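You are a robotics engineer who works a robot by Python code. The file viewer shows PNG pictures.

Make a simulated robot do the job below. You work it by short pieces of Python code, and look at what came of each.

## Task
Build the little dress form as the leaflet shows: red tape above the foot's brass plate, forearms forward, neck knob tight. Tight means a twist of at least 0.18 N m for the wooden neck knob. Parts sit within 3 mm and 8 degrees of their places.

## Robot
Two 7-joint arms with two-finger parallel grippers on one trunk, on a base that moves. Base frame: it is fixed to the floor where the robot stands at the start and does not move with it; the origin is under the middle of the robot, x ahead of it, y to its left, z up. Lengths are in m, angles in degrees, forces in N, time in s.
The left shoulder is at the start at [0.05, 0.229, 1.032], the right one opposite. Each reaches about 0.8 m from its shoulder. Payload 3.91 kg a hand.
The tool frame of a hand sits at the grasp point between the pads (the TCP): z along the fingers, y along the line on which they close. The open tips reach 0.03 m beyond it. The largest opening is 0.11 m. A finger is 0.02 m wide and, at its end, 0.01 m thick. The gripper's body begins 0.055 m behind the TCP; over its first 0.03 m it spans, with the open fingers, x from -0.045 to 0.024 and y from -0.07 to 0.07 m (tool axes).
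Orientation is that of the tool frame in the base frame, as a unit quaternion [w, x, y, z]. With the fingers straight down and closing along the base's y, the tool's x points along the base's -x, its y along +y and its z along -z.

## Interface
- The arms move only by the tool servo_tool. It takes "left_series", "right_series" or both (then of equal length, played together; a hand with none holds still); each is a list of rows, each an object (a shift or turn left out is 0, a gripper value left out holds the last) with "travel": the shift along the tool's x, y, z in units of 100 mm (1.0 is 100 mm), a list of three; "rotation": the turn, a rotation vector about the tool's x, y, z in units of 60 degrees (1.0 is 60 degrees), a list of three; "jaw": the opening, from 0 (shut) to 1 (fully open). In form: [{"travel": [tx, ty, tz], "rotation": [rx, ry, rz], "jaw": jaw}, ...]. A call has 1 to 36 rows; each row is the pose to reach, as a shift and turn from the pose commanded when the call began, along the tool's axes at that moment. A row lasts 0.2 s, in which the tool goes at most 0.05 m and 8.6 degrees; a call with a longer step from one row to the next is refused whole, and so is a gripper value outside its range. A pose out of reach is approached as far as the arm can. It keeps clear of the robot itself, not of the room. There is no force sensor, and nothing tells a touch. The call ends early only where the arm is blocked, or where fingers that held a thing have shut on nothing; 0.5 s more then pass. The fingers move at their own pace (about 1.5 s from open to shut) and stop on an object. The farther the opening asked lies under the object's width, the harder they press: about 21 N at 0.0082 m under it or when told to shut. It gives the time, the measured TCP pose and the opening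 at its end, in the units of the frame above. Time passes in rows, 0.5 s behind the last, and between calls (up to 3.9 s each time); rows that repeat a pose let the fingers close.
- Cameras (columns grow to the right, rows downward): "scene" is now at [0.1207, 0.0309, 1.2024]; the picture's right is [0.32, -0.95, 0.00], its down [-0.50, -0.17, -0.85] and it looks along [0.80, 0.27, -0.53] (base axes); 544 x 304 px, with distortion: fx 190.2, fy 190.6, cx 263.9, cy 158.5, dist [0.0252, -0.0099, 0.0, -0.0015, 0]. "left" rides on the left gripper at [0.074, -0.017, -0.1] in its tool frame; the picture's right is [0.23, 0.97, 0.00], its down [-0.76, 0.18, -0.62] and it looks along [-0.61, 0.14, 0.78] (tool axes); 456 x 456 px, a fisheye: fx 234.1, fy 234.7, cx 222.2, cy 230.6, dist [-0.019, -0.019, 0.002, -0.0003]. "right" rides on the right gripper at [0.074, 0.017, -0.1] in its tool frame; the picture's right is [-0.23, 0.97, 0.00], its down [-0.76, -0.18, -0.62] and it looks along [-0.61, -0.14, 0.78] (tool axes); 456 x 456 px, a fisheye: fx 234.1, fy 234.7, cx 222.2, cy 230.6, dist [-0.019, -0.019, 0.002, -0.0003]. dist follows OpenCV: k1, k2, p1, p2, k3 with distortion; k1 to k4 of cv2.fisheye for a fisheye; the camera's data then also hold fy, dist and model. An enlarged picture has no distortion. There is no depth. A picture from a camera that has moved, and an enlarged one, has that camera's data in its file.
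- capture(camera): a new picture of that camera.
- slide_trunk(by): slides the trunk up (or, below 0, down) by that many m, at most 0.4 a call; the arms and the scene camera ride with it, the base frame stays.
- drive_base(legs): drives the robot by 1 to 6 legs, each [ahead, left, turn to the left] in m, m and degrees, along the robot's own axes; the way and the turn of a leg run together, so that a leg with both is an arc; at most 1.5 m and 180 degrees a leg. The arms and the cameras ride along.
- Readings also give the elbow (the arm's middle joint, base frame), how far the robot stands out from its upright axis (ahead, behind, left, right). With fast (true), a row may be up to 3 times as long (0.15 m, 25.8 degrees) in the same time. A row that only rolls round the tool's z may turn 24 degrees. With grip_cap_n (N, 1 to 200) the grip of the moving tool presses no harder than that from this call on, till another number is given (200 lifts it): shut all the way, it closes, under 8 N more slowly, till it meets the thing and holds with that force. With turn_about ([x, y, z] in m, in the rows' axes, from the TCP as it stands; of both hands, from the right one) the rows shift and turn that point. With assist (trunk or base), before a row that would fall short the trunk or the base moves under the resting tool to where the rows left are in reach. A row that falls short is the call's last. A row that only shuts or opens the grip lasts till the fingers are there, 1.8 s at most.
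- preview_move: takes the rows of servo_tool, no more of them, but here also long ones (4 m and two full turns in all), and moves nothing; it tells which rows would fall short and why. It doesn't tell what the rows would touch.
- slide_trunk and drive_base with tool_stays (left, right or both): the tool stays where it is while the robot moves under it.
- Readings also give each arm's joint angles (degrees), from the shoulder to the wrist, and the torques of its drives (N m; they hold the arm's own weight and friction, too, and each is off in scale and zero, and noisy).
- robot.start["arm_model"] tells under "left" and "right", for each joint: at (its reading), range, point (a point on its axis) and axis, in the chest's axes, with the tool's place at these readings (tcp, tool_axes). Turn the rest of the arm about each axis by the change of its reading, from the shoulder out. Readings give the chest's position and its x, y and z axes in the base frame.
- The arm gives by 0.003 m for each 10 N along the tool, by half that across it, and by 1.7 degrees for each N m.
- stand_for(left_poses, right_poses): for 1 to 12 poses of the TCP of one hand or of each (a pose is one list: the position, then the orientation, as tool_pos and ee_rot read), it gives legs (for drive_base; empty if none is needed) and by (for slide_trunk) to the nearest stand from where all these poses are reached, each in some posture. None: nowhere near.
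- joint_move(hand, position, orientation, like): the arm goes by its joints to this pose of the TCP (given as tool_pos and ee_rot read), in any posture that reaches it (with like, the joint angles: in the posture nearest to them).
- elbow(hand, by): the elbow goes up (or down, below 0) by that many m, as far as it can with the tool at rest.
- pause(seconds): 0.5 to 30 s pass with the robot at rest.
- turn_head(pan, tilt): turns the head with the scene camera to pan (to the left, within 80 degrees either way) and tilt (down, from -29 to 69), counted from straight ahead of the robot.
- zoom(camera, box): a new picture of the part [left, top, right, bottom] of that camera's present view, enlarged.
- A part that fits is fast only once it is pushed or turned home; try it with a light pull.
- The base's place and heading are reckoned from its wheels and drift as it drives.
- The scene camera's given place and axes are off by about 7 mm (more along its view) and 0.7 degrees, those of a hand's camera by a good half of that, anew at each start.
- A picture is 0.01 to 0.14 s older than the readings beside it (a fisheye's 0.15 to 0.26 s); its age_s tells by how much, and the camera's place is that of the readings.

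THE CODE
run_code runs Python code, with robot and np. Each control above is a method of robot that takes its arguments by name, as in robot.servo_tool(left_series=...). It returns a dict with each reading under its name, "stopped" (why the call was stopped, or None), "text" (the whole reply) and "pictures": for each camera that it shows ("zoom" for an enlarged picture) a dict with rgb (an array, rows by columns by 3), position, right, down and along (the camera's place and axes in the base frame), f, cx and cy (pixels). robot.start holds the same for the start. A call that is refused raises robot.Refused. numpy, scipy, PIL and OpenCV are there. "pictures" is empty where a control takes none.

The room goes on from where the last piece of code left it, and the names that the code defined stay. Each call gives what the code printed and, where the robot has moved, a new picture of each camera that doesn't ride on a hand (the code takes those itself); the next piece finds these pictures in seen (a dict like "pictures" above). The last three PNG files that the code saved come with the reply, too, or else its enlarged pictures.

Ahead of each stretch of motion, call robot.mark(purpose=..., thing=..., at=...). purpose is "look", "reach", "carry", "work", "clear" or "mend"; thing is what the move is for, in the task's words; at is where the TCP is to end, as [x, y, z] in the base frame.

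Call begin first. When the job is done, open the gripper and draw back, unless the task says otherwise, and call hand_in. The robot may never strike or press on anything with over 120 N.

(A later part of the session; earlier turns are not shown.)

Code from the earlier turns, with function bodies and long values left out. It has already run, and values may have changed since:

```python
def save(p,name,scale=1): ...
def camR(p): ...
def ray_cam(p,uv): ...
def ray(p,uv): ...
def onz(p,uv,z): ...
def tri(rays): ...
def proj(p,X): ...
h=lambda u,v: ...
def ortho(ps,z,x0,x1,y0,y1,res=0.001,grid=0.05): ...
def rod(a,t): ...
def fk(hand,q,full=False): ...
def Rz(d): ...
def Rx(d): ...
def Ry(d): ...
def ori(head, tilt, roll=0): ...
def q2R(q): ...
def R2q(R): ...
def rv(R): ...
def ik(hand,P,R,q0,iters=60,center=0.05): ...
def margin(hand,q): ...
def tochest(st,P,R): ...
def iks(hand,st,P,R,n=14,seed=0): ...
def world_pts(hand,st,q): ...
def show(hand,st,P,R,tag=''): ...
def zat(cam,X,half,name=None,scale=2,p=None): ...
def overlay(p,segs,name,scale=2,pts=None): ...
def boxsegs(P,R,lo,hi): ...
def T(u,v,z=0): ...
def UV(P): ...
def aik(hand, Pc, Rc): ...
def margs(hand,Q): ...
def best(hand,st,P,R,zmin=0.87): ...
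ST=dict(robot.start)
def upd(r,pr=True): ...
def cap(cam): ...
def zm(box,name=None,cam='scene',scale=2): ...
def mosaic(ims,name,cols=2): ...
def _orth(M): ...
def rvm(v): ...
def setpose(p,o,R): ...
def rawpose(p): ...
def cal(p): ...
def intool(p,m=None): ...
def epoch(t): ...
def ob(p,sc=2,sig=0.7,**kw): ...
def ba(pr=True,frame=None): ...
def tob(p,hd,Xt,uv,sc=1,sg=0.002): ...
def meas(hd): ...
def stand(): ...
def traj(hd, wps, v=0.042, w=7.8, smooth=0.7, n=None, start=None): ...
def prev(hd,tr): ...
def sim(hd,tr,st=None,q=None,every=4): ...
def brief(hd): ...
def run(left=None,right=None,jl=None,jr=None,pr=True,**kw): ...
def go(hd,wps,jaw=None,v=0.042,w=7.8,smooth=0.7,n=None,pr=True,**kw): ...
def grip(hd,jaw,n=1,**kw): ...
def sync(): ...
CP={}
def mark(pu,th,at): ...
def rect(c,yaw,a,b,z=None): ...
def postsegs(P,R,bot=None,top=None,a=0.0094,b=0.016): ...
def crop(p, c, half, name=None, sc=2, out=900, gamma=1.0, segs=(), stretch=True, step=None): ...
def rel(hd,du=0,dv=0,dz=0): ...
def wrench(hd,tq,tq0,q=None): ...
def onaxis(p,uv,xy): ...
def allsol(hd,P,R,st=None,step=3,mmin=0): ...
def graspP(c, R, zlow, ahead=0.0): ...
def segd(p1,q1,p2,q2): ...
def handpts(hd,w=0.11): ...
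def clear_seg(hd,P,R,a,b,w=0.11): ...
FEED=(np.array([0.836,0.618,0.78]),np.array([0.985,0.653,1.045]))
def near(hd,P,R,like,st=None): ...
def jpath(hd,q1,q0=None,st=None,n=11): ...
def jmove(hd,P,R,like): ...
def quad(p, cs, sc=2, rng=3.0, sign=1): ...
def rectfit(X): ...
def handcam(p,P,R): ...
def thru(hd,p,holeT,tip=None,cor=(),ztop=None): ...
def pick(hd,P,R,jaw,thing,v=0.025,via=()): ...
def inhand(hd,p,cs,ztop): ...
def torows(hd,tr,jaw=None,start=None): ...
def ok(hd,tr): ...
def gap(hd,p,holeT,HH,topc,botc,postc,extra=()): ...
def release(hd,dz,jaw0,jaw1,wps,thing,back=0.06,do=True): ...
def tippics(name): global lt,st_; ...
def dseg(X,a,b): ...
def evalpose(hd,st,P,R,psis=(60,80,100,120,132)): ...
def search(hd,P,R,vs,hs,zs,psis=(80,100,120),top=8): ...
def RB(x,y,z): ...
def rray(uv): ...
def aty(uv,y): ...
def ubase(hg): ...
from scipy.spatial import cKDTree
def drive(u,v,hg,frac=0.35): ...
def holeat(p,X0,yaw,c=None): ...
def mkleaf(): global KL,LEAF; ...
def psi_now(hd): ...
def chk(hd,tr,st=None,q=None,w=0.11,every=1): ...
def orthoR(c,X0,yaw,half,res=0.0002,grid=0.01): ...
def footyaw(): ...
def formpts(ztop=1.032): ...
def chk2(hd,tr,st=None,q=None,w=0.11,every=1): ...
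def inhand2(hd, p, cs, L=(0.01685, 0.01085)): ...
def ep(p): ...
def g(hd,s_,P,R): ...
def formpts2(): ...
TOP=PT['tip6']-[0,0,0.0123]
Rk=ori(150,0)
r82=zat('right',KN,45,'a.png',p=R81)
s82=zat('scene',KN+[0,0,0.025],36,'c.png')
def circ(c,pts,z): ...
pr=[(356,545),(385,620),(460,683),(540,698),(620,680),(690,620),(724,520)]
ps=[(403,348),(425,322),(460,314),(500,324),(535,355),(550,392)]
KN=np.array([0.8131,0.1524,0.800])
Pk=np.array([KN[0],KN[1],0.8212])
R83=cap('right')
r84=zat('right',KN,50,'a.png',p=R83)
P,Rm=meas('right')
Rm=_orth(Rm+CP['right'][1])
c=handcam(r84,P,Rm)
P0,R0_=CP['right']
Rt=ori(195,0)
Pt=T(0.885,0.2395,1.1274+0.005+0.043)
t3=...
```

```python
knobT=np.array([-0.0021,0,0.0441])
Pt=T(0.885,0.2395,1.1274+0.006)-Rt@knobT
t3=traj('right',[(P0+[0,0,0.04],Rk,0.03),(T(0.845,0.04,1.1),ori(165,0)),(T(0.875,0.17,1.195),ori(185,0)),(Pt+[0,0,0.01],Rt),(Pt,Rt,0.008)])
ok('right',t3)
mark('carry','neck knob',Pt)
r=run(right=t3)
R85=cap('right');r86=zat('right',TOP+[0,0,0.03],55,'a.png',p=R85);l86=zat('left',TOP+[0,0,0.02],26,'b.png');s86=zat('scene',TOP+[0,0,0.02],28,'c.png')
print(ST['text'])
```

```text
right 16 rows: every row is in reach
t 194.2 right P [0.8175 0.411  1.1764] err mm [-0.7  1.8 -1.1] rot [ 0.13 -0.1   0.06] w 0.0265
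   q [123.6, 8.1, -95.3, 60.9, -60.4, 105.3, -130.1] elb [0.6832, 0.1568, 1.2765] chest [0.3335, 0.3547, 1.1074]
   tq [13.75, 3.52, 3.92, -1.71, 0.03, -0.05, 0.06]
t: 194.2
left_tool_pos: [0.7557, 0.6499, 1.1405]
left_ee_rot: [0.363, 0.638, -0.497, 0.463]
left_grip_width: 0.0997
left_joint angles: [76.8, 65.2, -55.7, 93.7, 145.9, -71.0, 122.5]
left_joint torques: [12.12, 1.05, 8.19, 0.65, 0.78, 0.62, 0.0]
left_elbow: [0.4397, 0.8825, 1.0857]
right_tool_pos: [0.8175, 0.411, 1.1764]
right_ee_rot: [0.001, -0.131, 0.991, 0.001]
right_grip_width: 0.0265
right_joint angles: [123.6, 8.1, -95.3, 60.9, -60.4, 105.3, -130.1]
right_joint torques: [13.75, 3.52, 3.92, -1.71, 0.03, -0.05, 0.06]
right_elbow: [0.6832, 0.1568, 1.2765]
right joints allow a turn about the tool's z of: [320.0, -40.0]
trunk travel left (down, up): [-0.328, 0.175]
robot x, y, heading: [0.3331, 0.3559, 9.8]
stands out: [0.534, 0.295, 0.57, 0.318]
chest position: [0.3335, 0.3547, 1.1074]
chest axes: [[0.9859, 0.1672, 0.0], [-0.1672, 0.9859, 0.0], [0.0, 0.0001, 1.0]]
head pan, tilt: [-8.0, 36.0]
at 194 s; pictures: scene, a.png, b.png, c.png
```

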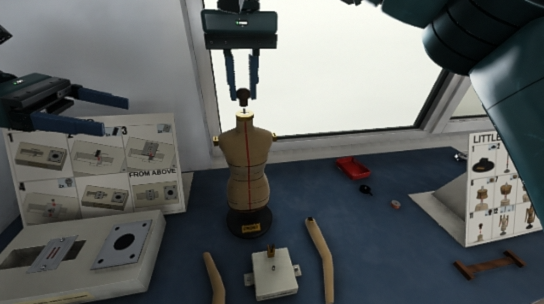

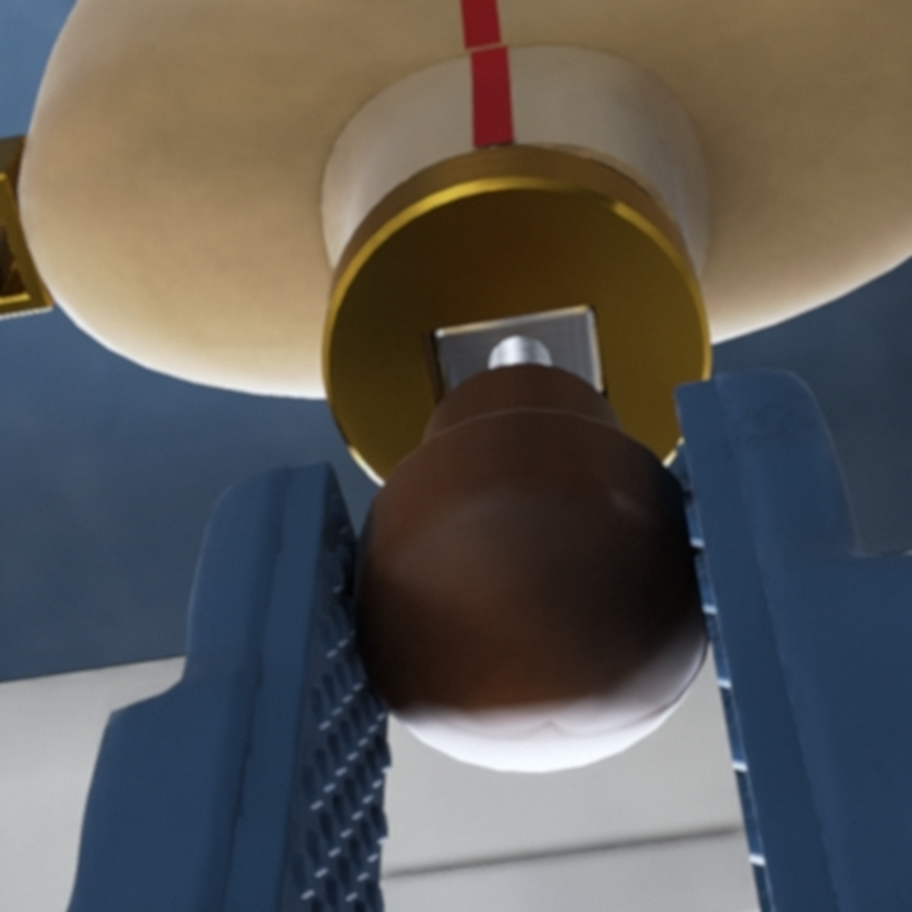

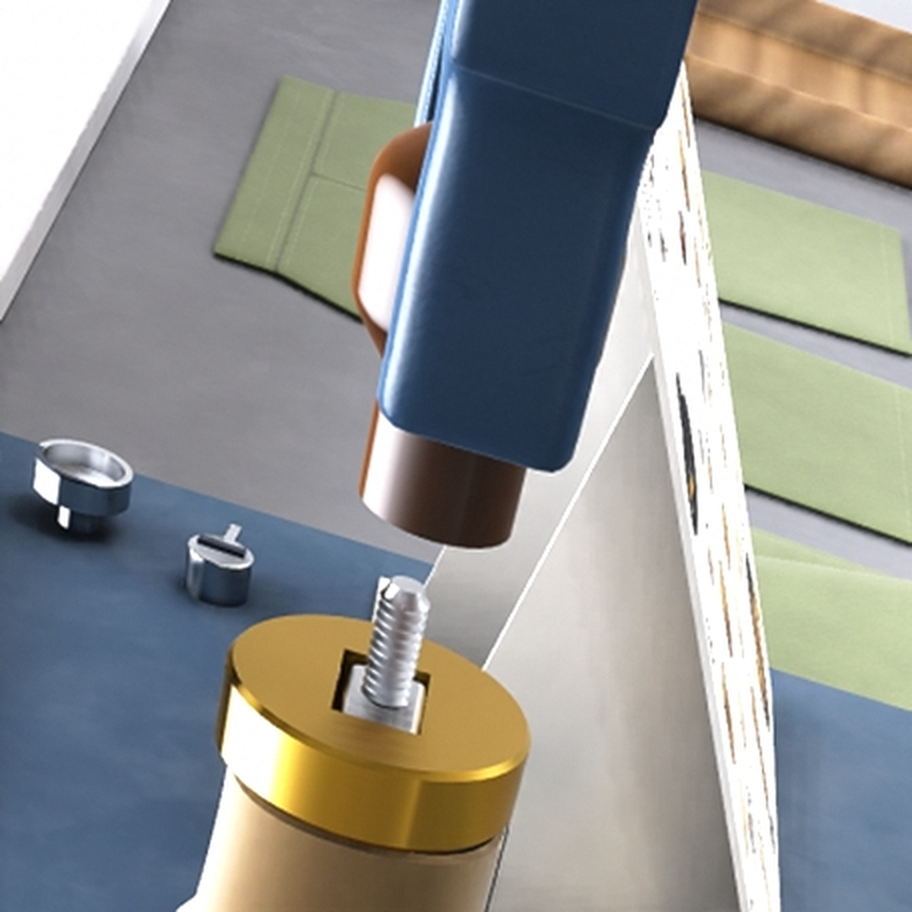

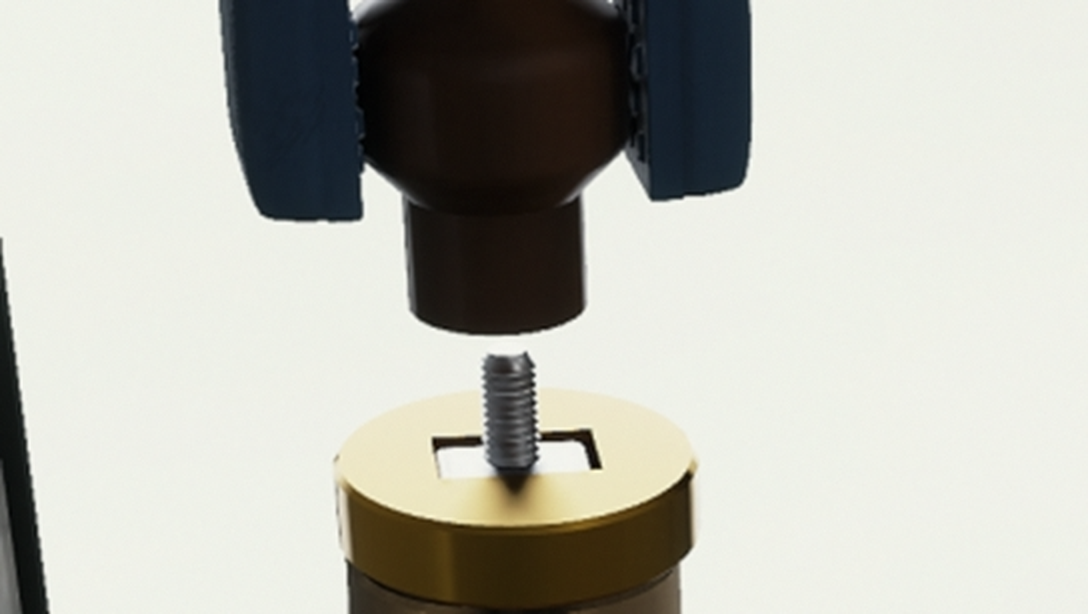

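```python
cl=cal(l86);cs_=cal(s86)
def t2v(a,b): return tri([ray(cl,h(*a)),ray(cs_,h(*b))])
tip,e1=t2v((406,585),(508,348));kb,e2=t2v((436,510),(498.5,308));sb,e3=t2v((386,697),(513,464))
print(UV(tip),e1,UV(kb),e2,UV(sb),e3);print('tip-knob',UV(tip-kb)*1000)
P,Rm=meas('right');print(UV(P+Rm@knobT))
```

```text
[0.8852 0.2393 1.1271] [4.861157476925801e-05, 4.8611574769112316e-05] [0.8832 0.2398 1.1336] [0.0014439508088317373, 0.0014439508088317787] [0.8847 0.2394 1.1151] [0.00024477919707765626, 0.00024477919707787006]
tip-knob [ 2.0426 -0.4833 -6.527 ]
[0.8848 0.2415 1.1323]
at 194 s; pictures: none, as the robot has not moved
```

```python
l87=zat('left',TOP+[0,0,0.015],19,'b.png');s87=zat('scene',TOP+[0,0,0.015],20,'c.png');print(l87.get('age_s'),s87.get('age_s'),l86.get('age_s'))
```

```text
0.24 0.032 0.24
at 194 s; pictures: b.png, c.png
```

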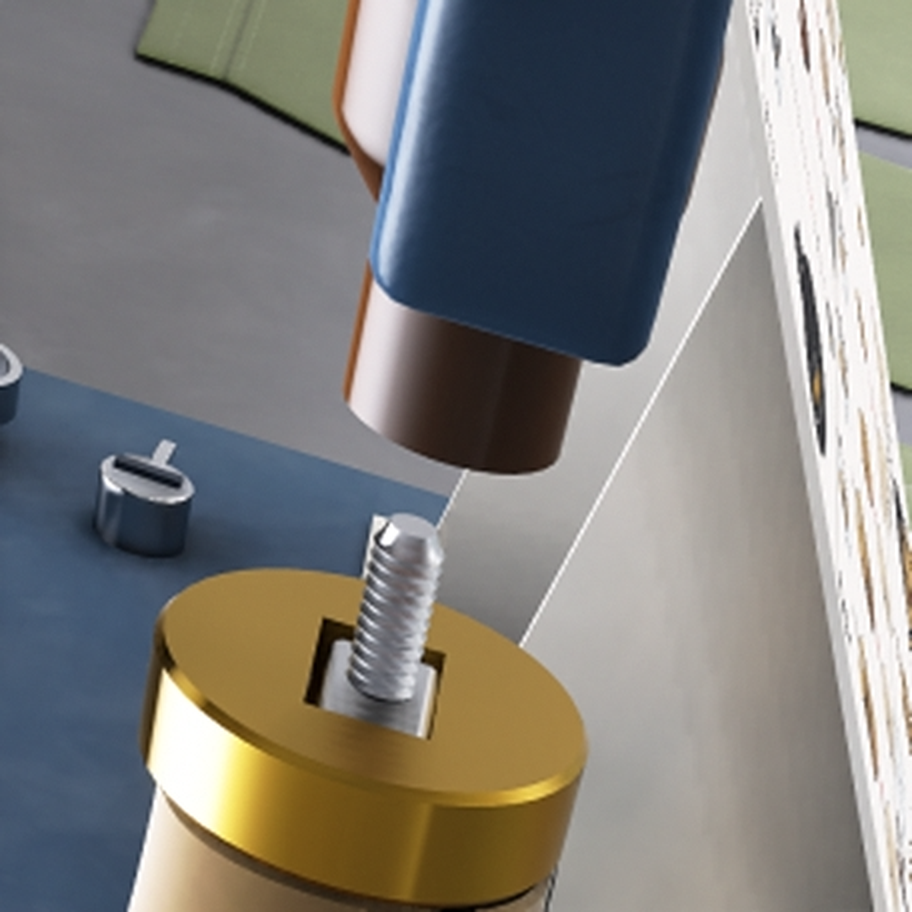

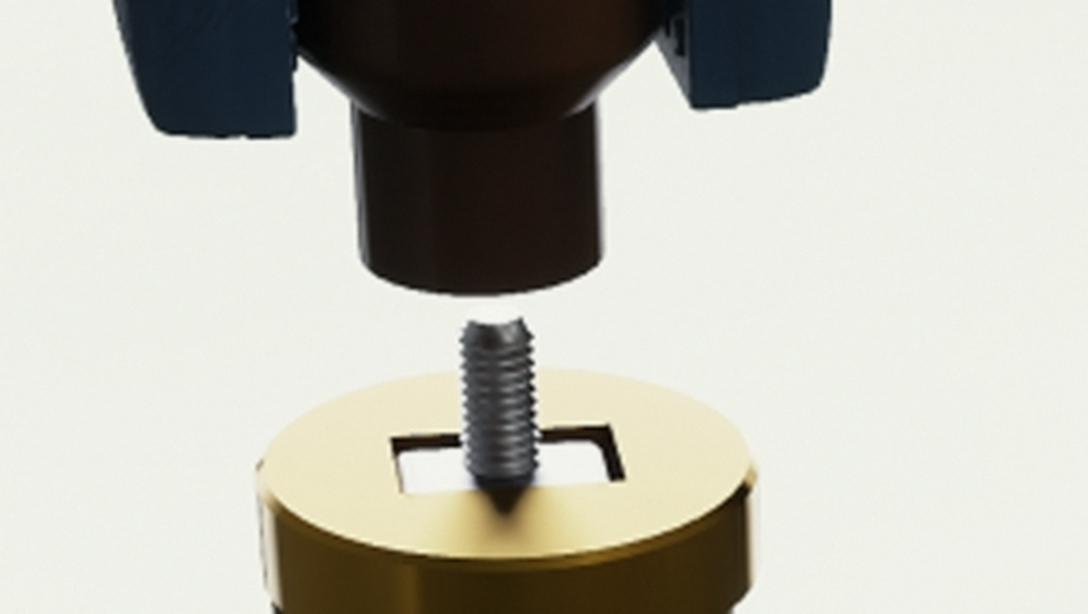

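```python
upd(robot.pause(seconds=0.5),False);brief('right')
l88=zat('left',TOP+[0,0,0.015],19,'b.png');s88=zat('scene',TOP+[0,0,0.015],20,'c.png')
```

```text
t 194.7 right P [0.8176 0.4107 1.1766] err mm [-0.6  1.5 -0.9] rot [ 0.13 -0.1  -0.05] w 0.0265
   q [123.6, 8.1, -95.3, 60.9, -60.4, 105.3, -130.1] elb [0.6816, 0.1573, 1.2747] chest [0.3335, 0.3547, 1.1074]
   tq [13.84, 3.48, 3.94, -1.94, 0.12, 0.01, 0.05]
at 195 s; pictures: scene, b.png, c.png
```

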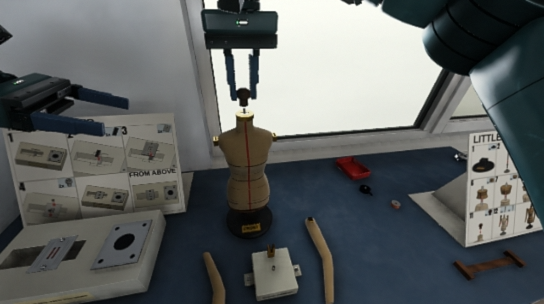

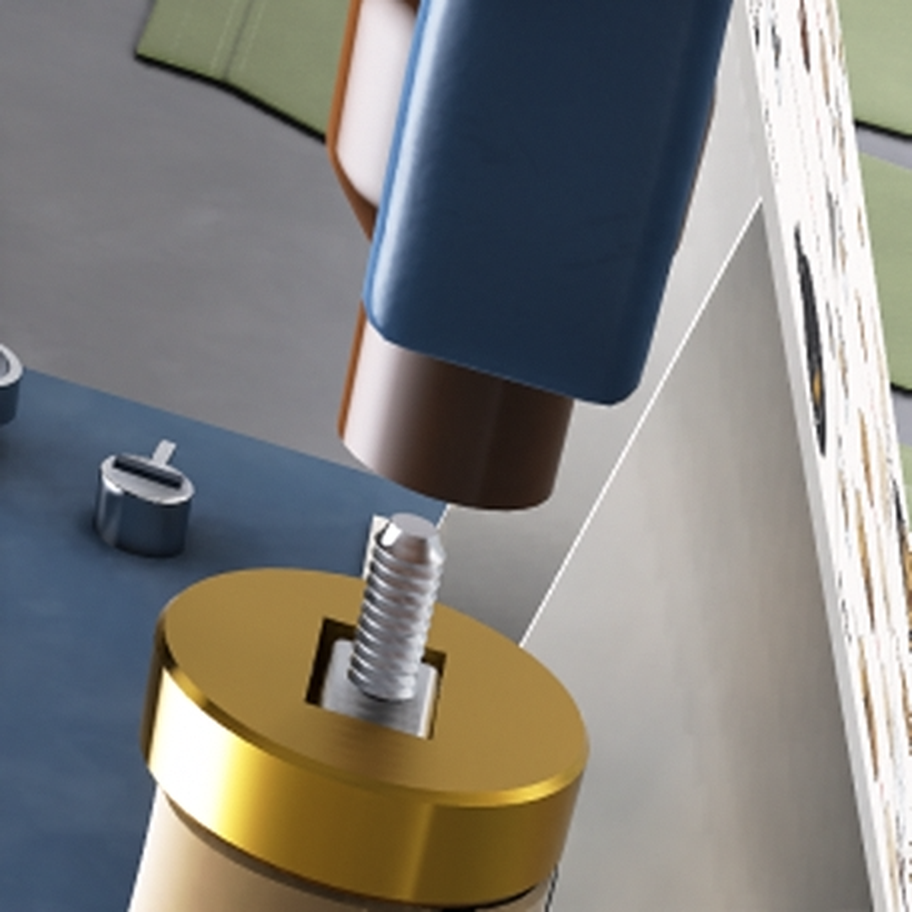

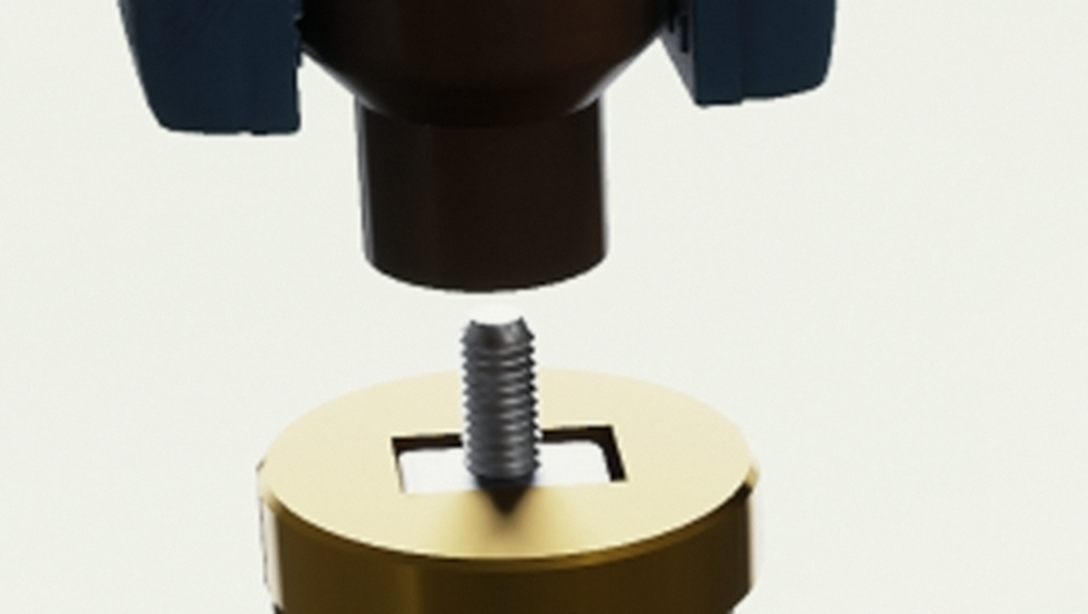

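```python
cl=cal(l88);cs_=cal(s88)
tip,e1=t2v((411,523),(496,315));kb,e2=t2v((445,462),(486,252))
print(UV(tip),e1,UV(kb),e2);d=UV(tip-kb)*1000;print('tip-knob',d)
R=CP['right'][1]
P2=rel('right',d[0],d[1],d[2]+1.0)
mark('carry','neck knob',P2)
tr=traj('right',[(P2,R,0.003)],smooth=0)
r=run(right=tr+[tr[-1]])
l89=zat('left',TOP+[0,0,0.015],19,'b.png');s89=zat('scene',TOP+[0,0,0.015],20,'c.png')
```

```text
[0.8852 0.2393 1.127 ] [0.0001671580023170033, 0.00016715800231695852] [0.8836 0.24   1.1322] [6.656889218683638e-05, 6.656889218688251e-05]
tip-knob [ 1.5777 -0.6813 -5.185 ]
t 195.5 right P [0.819  0.4088 1.1726] err mm [-0.9 -0.  -0.7] rot [ 0.14 -0.21 -0.05] w 0.0265
   q [123.3, 8.4, -95.4, 61.2, -60.7, 105.0, -130.2] elb [0.6831, 0.1547, 1.2735] chest [0.3335, 0.3546, 1.1074]
   tq [13.0, 3.37, 4.18, -2.29, 0.12, 0.0, -0.02]
at 195 s; pictures: scene, b.png, c.png
```

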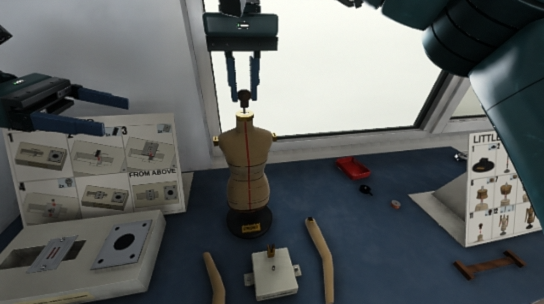

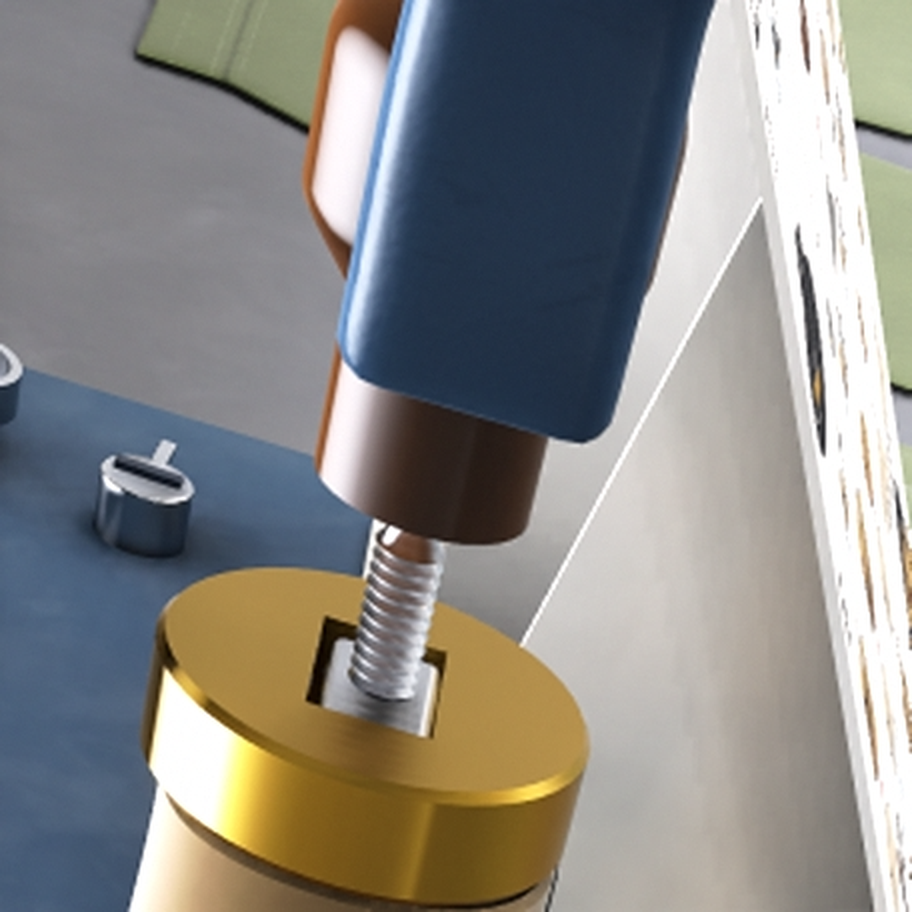

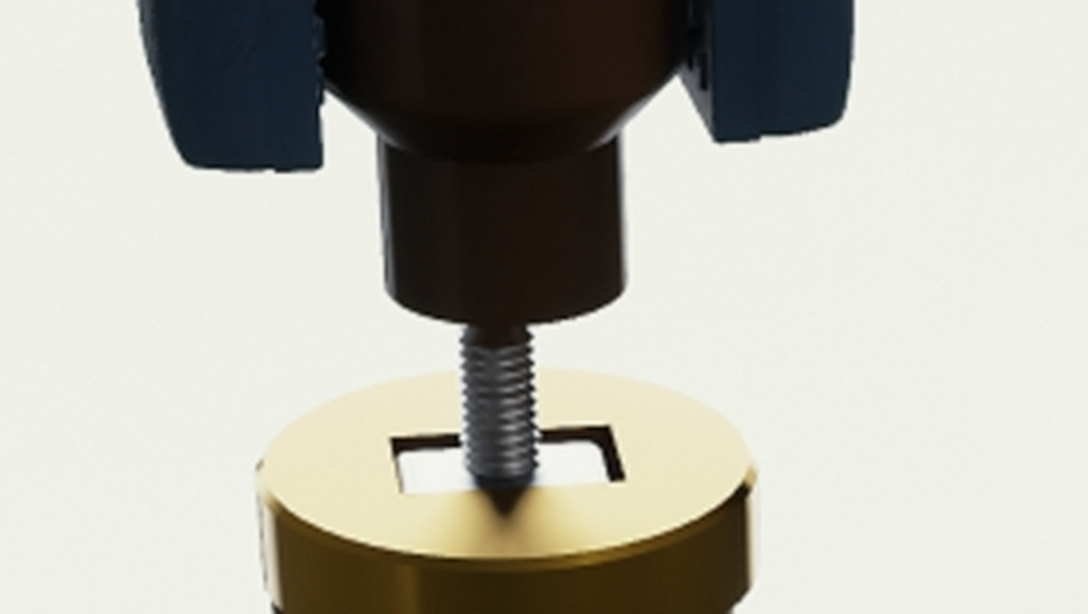

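```python
cl=cal(l89);cs_=cal(s89)
tip,e1=t2v((411,523),(496,315));kb,e2=t2v((421,496),(507,285));d=UV(tip-kb)*1000;print('tip-knob',d,e2)
tq_free=np.array(ST['right_joint torques'])
P1=rel('right',0.2,0.5,-1.2);P2=rel('right',0.2,0.5,-6)
mark('carry','neck knob',P2)
tr=traj('right',[(P1,R,0.002),(P2,R,0.0017)],smooth=0)
r=run(right=tr+[tr[-1]])
l90=zat('left',TOP+[0,0,0.015],19,'b.png');s90=zat('scene',TOP+[0,0,0.015],20,'c.png')
print(wrench('right',np.array(ST['right_joint torques']),tq_free))
```

```text
tip-knob [ 0.2388  0.8121 -2.0287] [0.00012083472391910312, 0.00012083472391869616]
t 196.6 right P [0.8187 0.4092 1.1674] err mm [-1.3 -0.1  0.1] rot [ 0.14 -0.21 -0.05] w 0.0265
   q [122.8, 8.7, -95.5, 62.4, -60.9, 104.2, -129.5] elb [0.6823, 0.1547, 1.2709] chest [0.3335, 0.3547, 1.1074]
   tq [13.5, 3.46, 4.29, -2.41, 0.18, -0.06, 0.03]
[-0.0384  0.3401  0.9271]
at 197 s; pictures: scene, b.png, c.png
```

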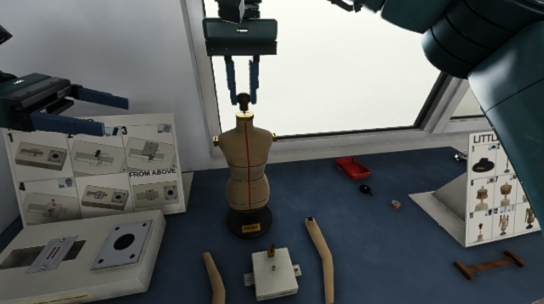

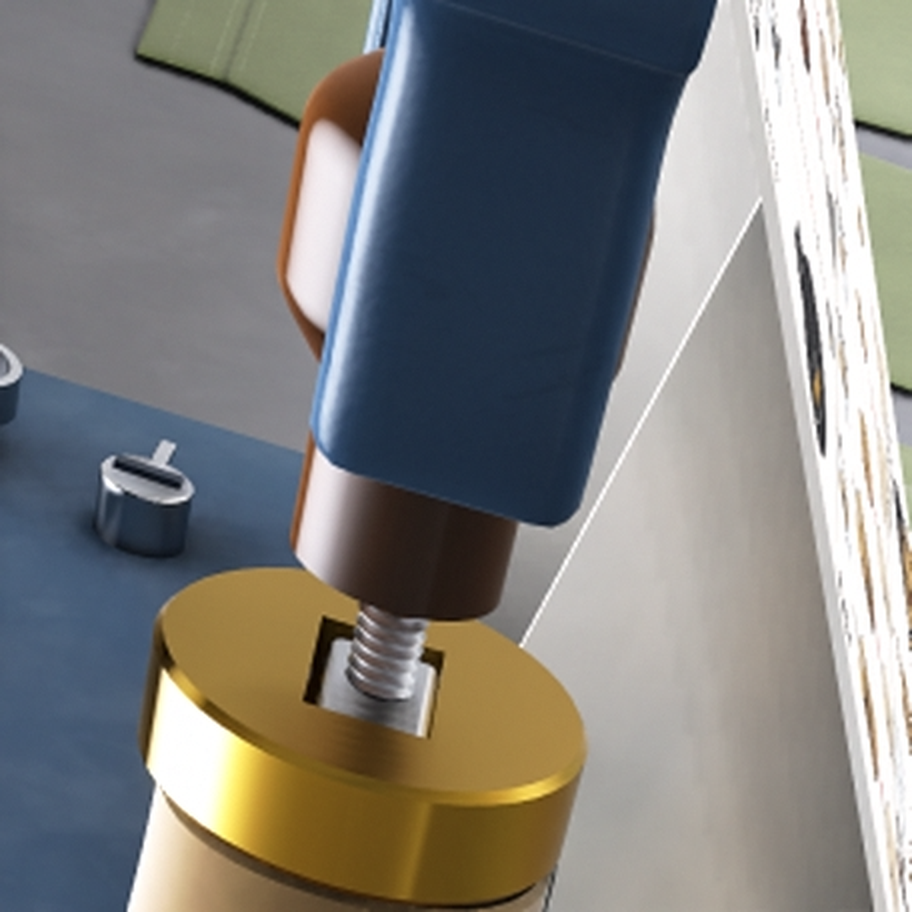

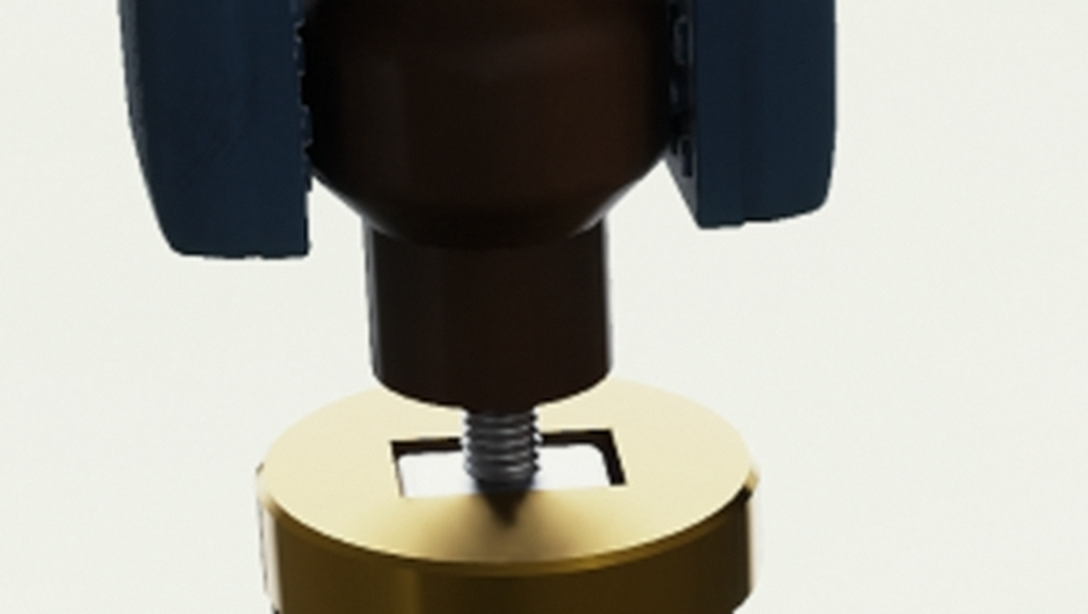

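```python
P2=rel('right',0,-0.2,-5)
mark('carry','neck knob',P2)
tr=traj('right',[(P2,R,0.0017)],smooth=0)
r=run(right=tr+[tr[-1]])
l91=zat('left',TOP+[0,0,0.015],19,'b.png');s91=zat('scene',TOP+[0,0,0.015],20,'c.png')
print(wrench('right',np.array(ST['right_joint torques']),tq_free))
```

```text
t 197.5 right P [0.8192 0.4081 1.1636] err mm [-0.8 -1.   1.3] rot [ 0.13 -0.1  -0.05] w 0.0265
   q [122.4, 9.0, -95.6, 63.2, -61.0, 103.7, -129.2] elb [0.6825, 0.1534, 1.2737] chest [0.3333, 0.3546, 1.1074]
   tq [12.33, 3.15, 3.88, -1.5, 0.07, -0.09, 0.01]
[ 0.3334  0.2801 -1.8579]
at 198 s; pictures: scene, b.png, c.png
```

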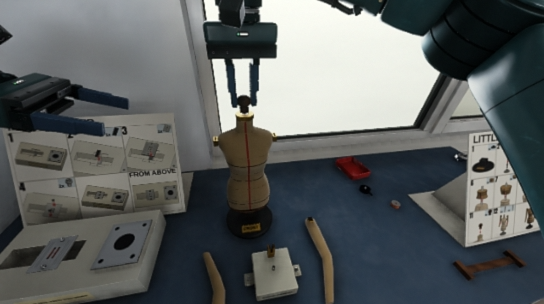

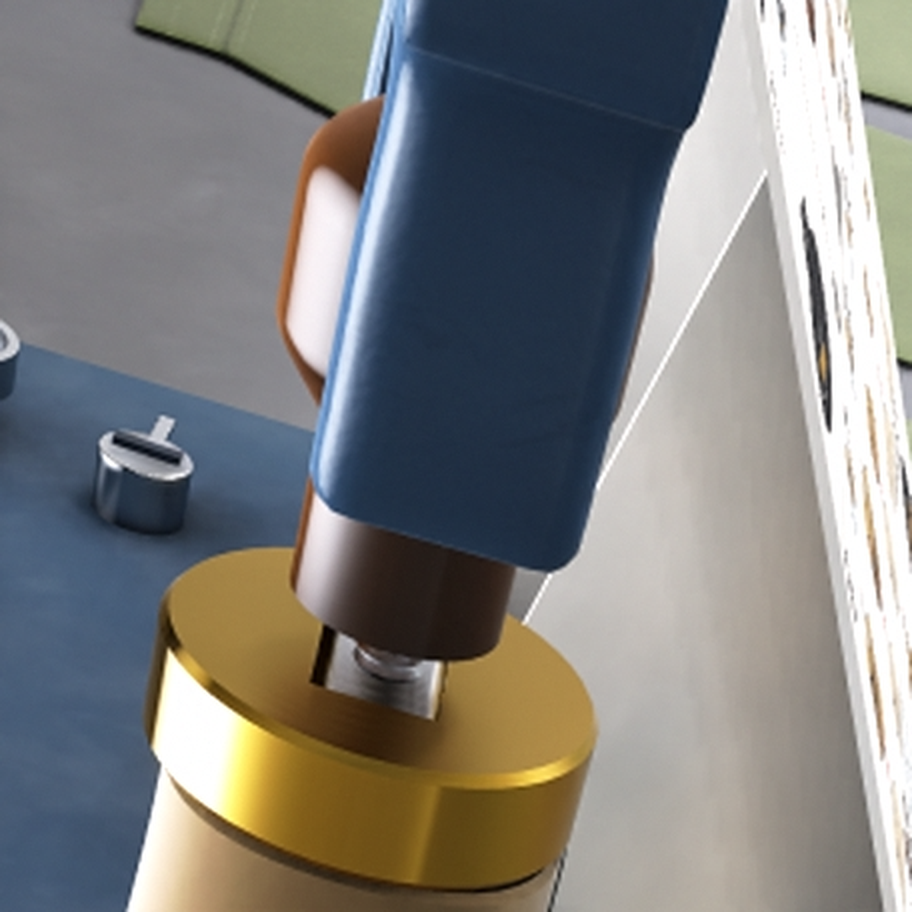

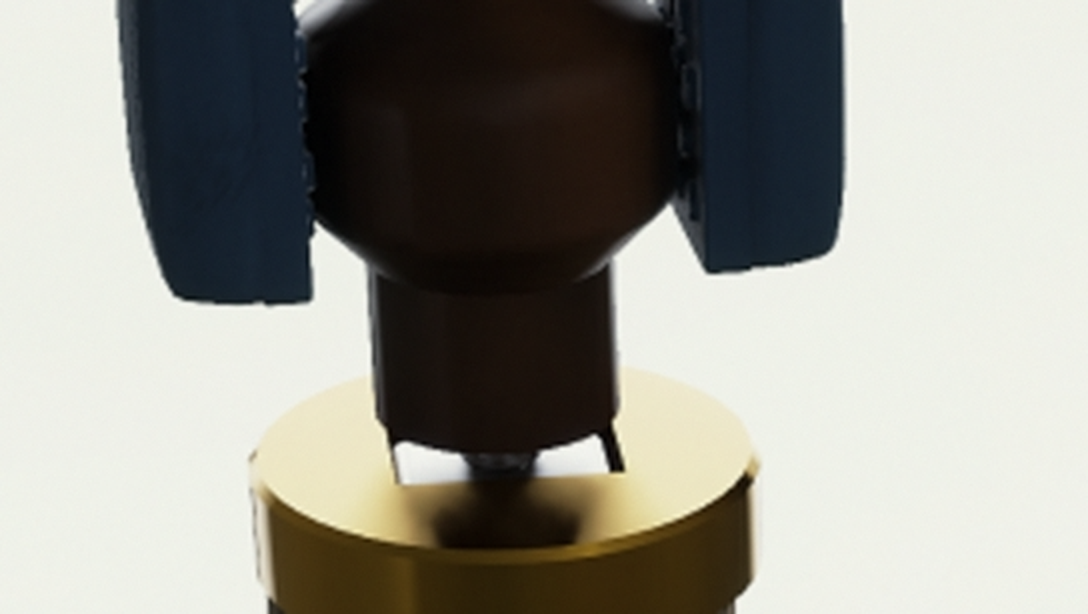

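```python
l92=zat('left',T(0.885,0.239,0.95),75,'b.png');s92=zat('scene',T(0.885,0.239,0.95),110,'c.png')
for z in (0.90,0.92,0.94,0.96,0.98,1.0,1.02): print(z,proj(cal(l92),T(0.885,0.239,z))[0]*2,proj(cal(s92),T(0.885,0.239,z))[0]*2)
```

```text
0.9 [455.1194 611.4032] [532.733  372.1589]
0.92 [462.7857 575.0329] [531.4252 345.1084]
0.94 [471.0442 535.8538] [530.0545 316.7551]
0.96 [479.966  493.5275] [528.6162 287.0024]
0.98 [489.6345 447.6589] [527.105  255.7441]
1.0 [500.1475 397.7839] [525.5154 222.8631]
1.02 [511.6208 343.3536] [523.8411 188.2295]
at 198 s; pictures: b.png, c.png
```

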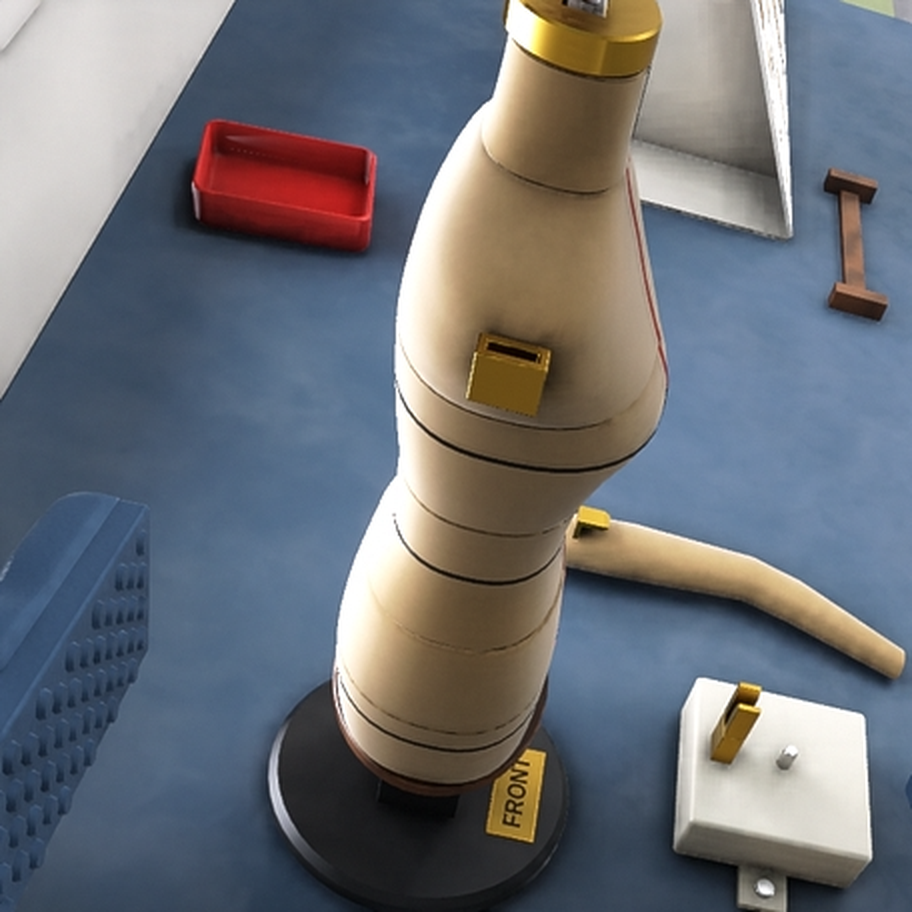

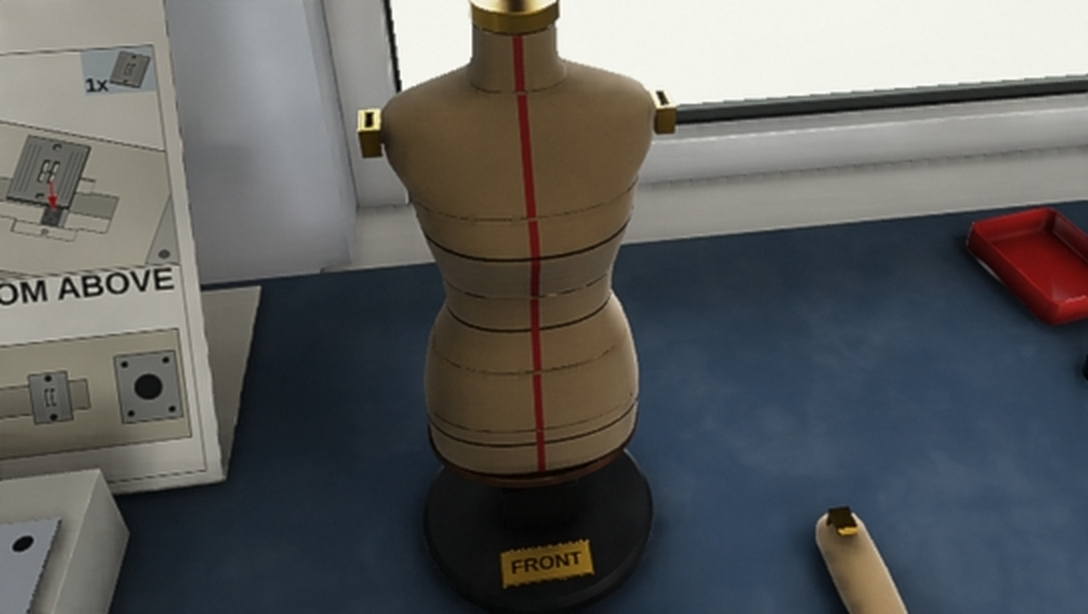

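```python
def onv(c,uv,v):
    o,d=ray(c,uv);o2=UV(o);d2=UV(d);t=(v-o2[1])/d2[1];return o+t*d
def onu(c,uv,u):
    o,d=ray(c,uv);o2=UV(o);d2=UV(d);t=(u-o2[0])/d2[0];return o+t*d
cl=cal(l92);cs_=cal(s92)
print(UV(onv(cl,h(394,500),0.239)),UV(onv(cl,h(566,535),0.239)),UV(onu(cs_,h(446,303),0.885)),UV(onu(cs_,h(611,293),0.885)))
Rw=ori(-78.6,86);Pw=T(0.8845,0.259,0.954)
tl=traj('left',[(T(0.8845,0.40,0.985),Rw),(T(0.8845,0.32,0.958),Rw),(Pw,Rw,0.02)])
ok('left',tl);chk2('left',tl,w=0.1)
KFE=cKDTree(FEED) if len(FEED)>2 else None
H=handpts('left',0.1)
print([round(dseg(H@R_.T+P_,FEED[0],FEED[-1]),3) for P_,R_ in tl])
def spin(hd,ang,step,dz,off,dz0=0.0):
    P0,R0_=CP[hd];n=int(np.ceil(abs(ang)/step));A=P0+R0_@off;out=[]
    for i in range(1,n+1):
        R_=Rz(-ang*i/n)@R0_;out.append((A-R_@off-[0,0,dz0+dz*i/n],R_))
    return out
trr=spin('right',270,8.4,0.0008,knobT*[1,1,0],0.0012);ok('right',trr)
```

```text
[0.9141 0.239  0.948 ] [0.8525 0.239  0.9512] [0.885  0.2807 0.9553] [0.885  0.1971 0.9509]
left 11 rows: every row is in reach
0 [0.871 0.483 1.127] [ 74.  65. -55.  94. 146. -70. 121.] e 0.0 elb [0.61 0.78 1.08] arm 0.331 hand 0.16 leaf 0.774
1 [0.874 0.463 1.094] [ 67.  63. -54.  96. 147. -65. 116.] e 0.0 elb [0.61 0.77 1.06] arm 0.303 hand 0.133 leaf 0.752
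2 [0.878 0.443 1.059] [ 61.  61. -53.  96. 148. -61. 110.] e 0.0 elb [0.61 0.77 1.04] arm 0.277 hand 0.109 leaf 0.73
3 [0.881 0.422 1.023] [ 54.  57. -52.  95. 148. -59. 105.] e 0.0 elb [0.62 0.75 1.01] arm 0.256 hand 0.092 leaf 0.71
4 [0.884 0.399 0.991] [ 49.  52. -51.  93. 147. -57. 100.] e 0.0 elb [0.62 0.74 0.98] arm 0.237 hand 0.082 leaf 0.687
5 [0.885 0.364 0.973] [ 47.  47. -51.  93. 143. -54. 100.] e 0.0 elb [0.63 0.72 0.96] arm 0.207 hand 0.052 leaf 0.652
6 [0.885 0.328 0.961] [ 47.  42. -52.  93. 139. -51. 102.] e 0.0 elb [0.65 0.7  0.95] arm 0.175 hand 0.024 leaf 0.616
7 [0.885 0.303 0.957] [ 47.  38. -53.  92. 136. -49. 103.] e 0.0 elb [0.65 0.68 0.94] arm 0.151 hand 0.014 leaf 0.592
8 [0.884 0.284 0.956] [ 47.  36. -53.  92. 133. -47. 105.] e 0.0 elb [0.66 0.67 0.94] arm 0.131 hand 0.007 leaf 0.572
9 [0.885 0.266 0.954] [ 47.  33. -54.  91. 131. -46. 106.] e 0.0 elb [0.66 0.66 0.93] arm 0.113 hand 0.005 leaf 0.554
10 [0.885 0.259 0.954] [ 47.  32. -53.  91. 129. -46. 107.] e 0.0 elb [0.67 0.65 0.93] arm 0.106 hand 0.004 leaf 0.547
[np.float64(0.172), np.float64(0.153), np.float64(0.135), np.float64(0.112), np.float64(0.086), np.float64(0.076), np.float64(0.072), np.float64(0.079), np.float64(0.089), np.float64(0.101), np.float64(0.101)]
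right 33 rows: every row is in reach
at 198 s; pictures: scene
```

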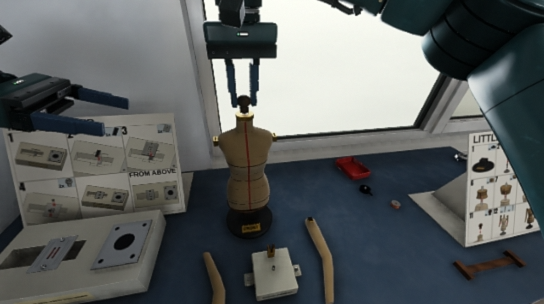

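```python
Rw=ori(-78.6,82);Pw=T(0.8835,0.260,0.955)
Ppre=Pw-Rw[:,2]*0.06
tl=traj('left',[(T(0.8835,0.39,1.0),Rw),(Ppre,Rw,0.025)],v=0.028)
trr=spin('right',134,8.4,0.0004,knobT*[1,1,0],0.0012)
tl=tl+[tl[-1]]*(len(trr)-len(tl));print(len(tl),len(trr))
mark('work','neck knob',trr[-1][0])
r=run(left=tl,right=trr)
s93=zat('scene',TOP+[0,0,0.015],20,'c.png');L93=cap('left');l93=zat('left',T(0.885,0.239,0.96),120,'b.png',p=L93)
print(wrench('right',np.array(ST['right_joint torques']),tq_free))
```

```text
16 16
t 201.2 left P [0.8027 0.4865 0.962 ] err mm [-0.2 -1.2 -1.4] rot [ 0.05  0.14 -0.23] w 0.0997
   q [53.7, 43.4, -60.6, 93.8, 139.8, -47.1, 103.3] elb [0.5027, 0.8205, 0.9741] chest [0.3327, 0.3549, 1.1079]
   tq [14.62, 1.46, 8.02, 2.31, 0.69, 0.32, 0.03]
t 201.2 right P [0.8213 0.4118 1.1634] err mm [-1.7  0.3  2.7] rot [-0.1  -0.06 -0.07] w 0.0265
   q [132.7, 5.3, -115.7, 61.9, -43.9, 95.0, -2.7] elb [0.6551, 0.1682, 1.3134] chest [0.3327, 0.3549, 1.1079]
   tq [10.99, 3.68, 2.6, -2.76, -0.04, -0.14, 0.01]
[ 1.3666 -0.3686 -3.5399]
at 201 s; pictures: scene, c.png, b.png
```

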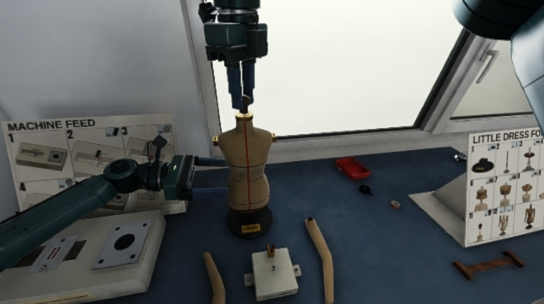

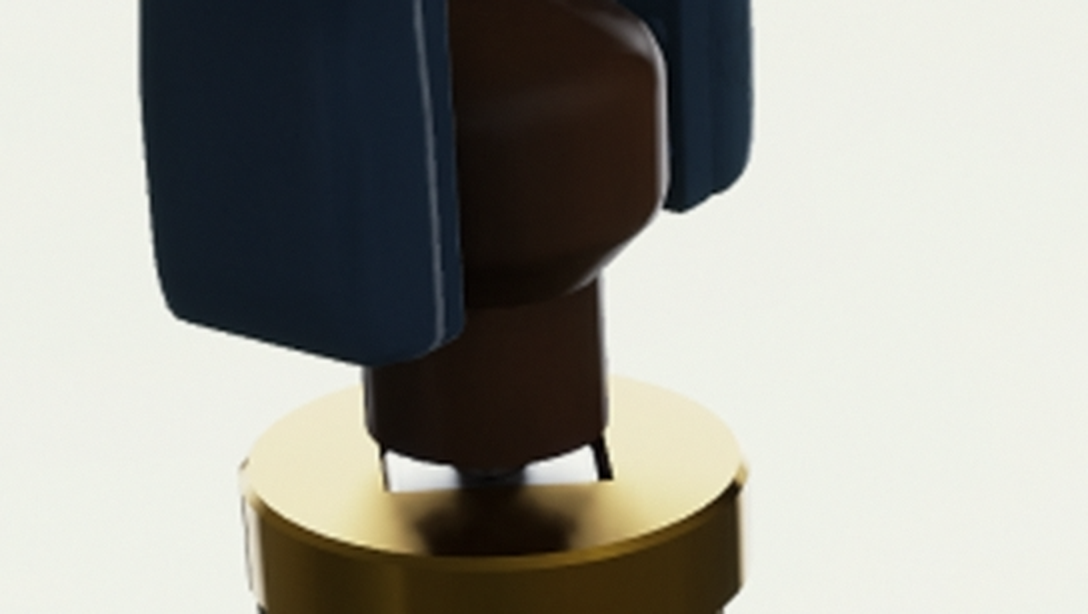

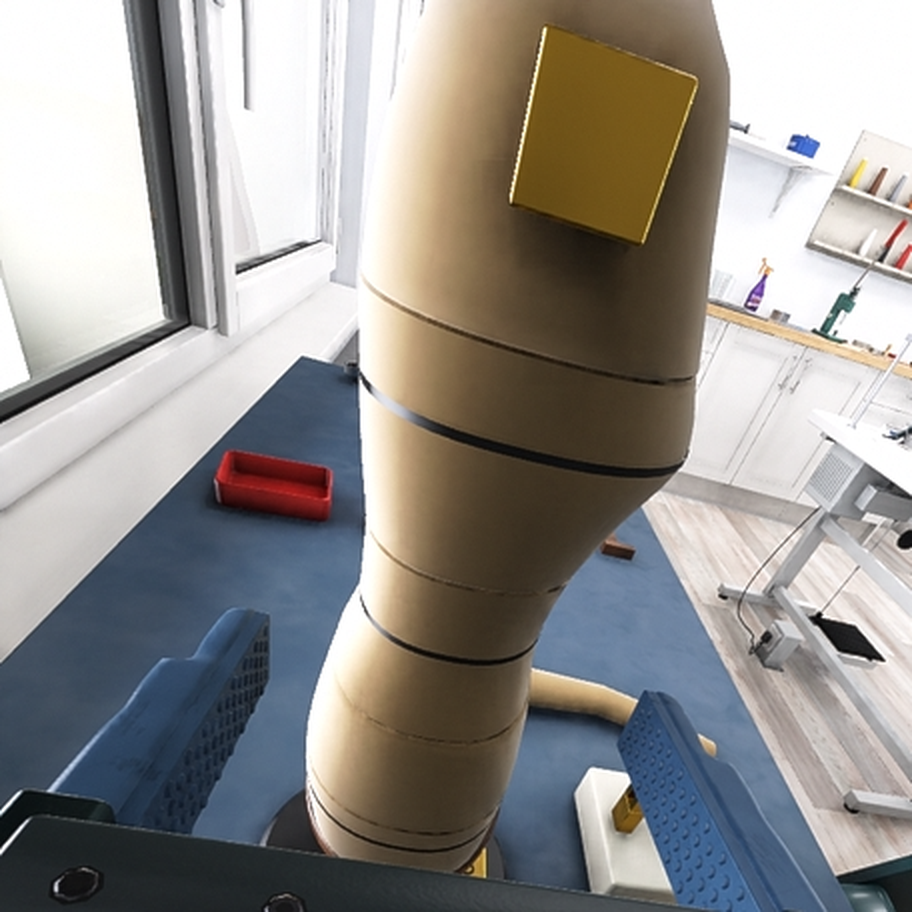

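```python
P,Rm=meas('left');Rm=_orth(Rm+CP['left'][1]);c=handcam(l93,P,Rm)
a=UV(onv(c,h(359,592),0.247));b=UV(onv(c,h(539,636),0.247));print(a,b,(a+b)/2,a[0]-b[0],'hand',UV(P),'cmd',UV(CP['left'][0]))
for v in (0.306,0.308,0.310):
    print(v,[UV(onv(c,h(*uv),v)) for uv in ((543,25),(700,77),(643,245),(508,205))])
```

```text
[0.9158 0.247  0.9535] [0.8543 0.247  0.9513] [0.885  0.247  0.9524] 0.06141426397821281 hand [0.883  0.3182 0.962 ] cmd [0.8835 0.3194 0.9634]
0.306 [array([0.8969, 0.306 , 1.062 ]), array([0.8783, 0.306 , 1.0626]), array([0.8782, 0.306 , 1.0484]), array([0.8967, 0.306 , 1.048 ])]
0.308 [array([0.897 , 0.308 , 1.0618]), array([0.8788, 0.308 , 1.0623]), array([0.8787, 0.308 , 1.0484]), array([0.8968, 0.308 , 1.048 ])]
0.31 [array([0.8971, 0.31  , 1.0615]), array([0.8792, 0.31  , 1.062 ]), array([0.8791, 0.31  , 1.0484]), array([0.8969, 0.31  , 1.048 ])]
at 201 s; pictures: none, as the robot has not moved
```

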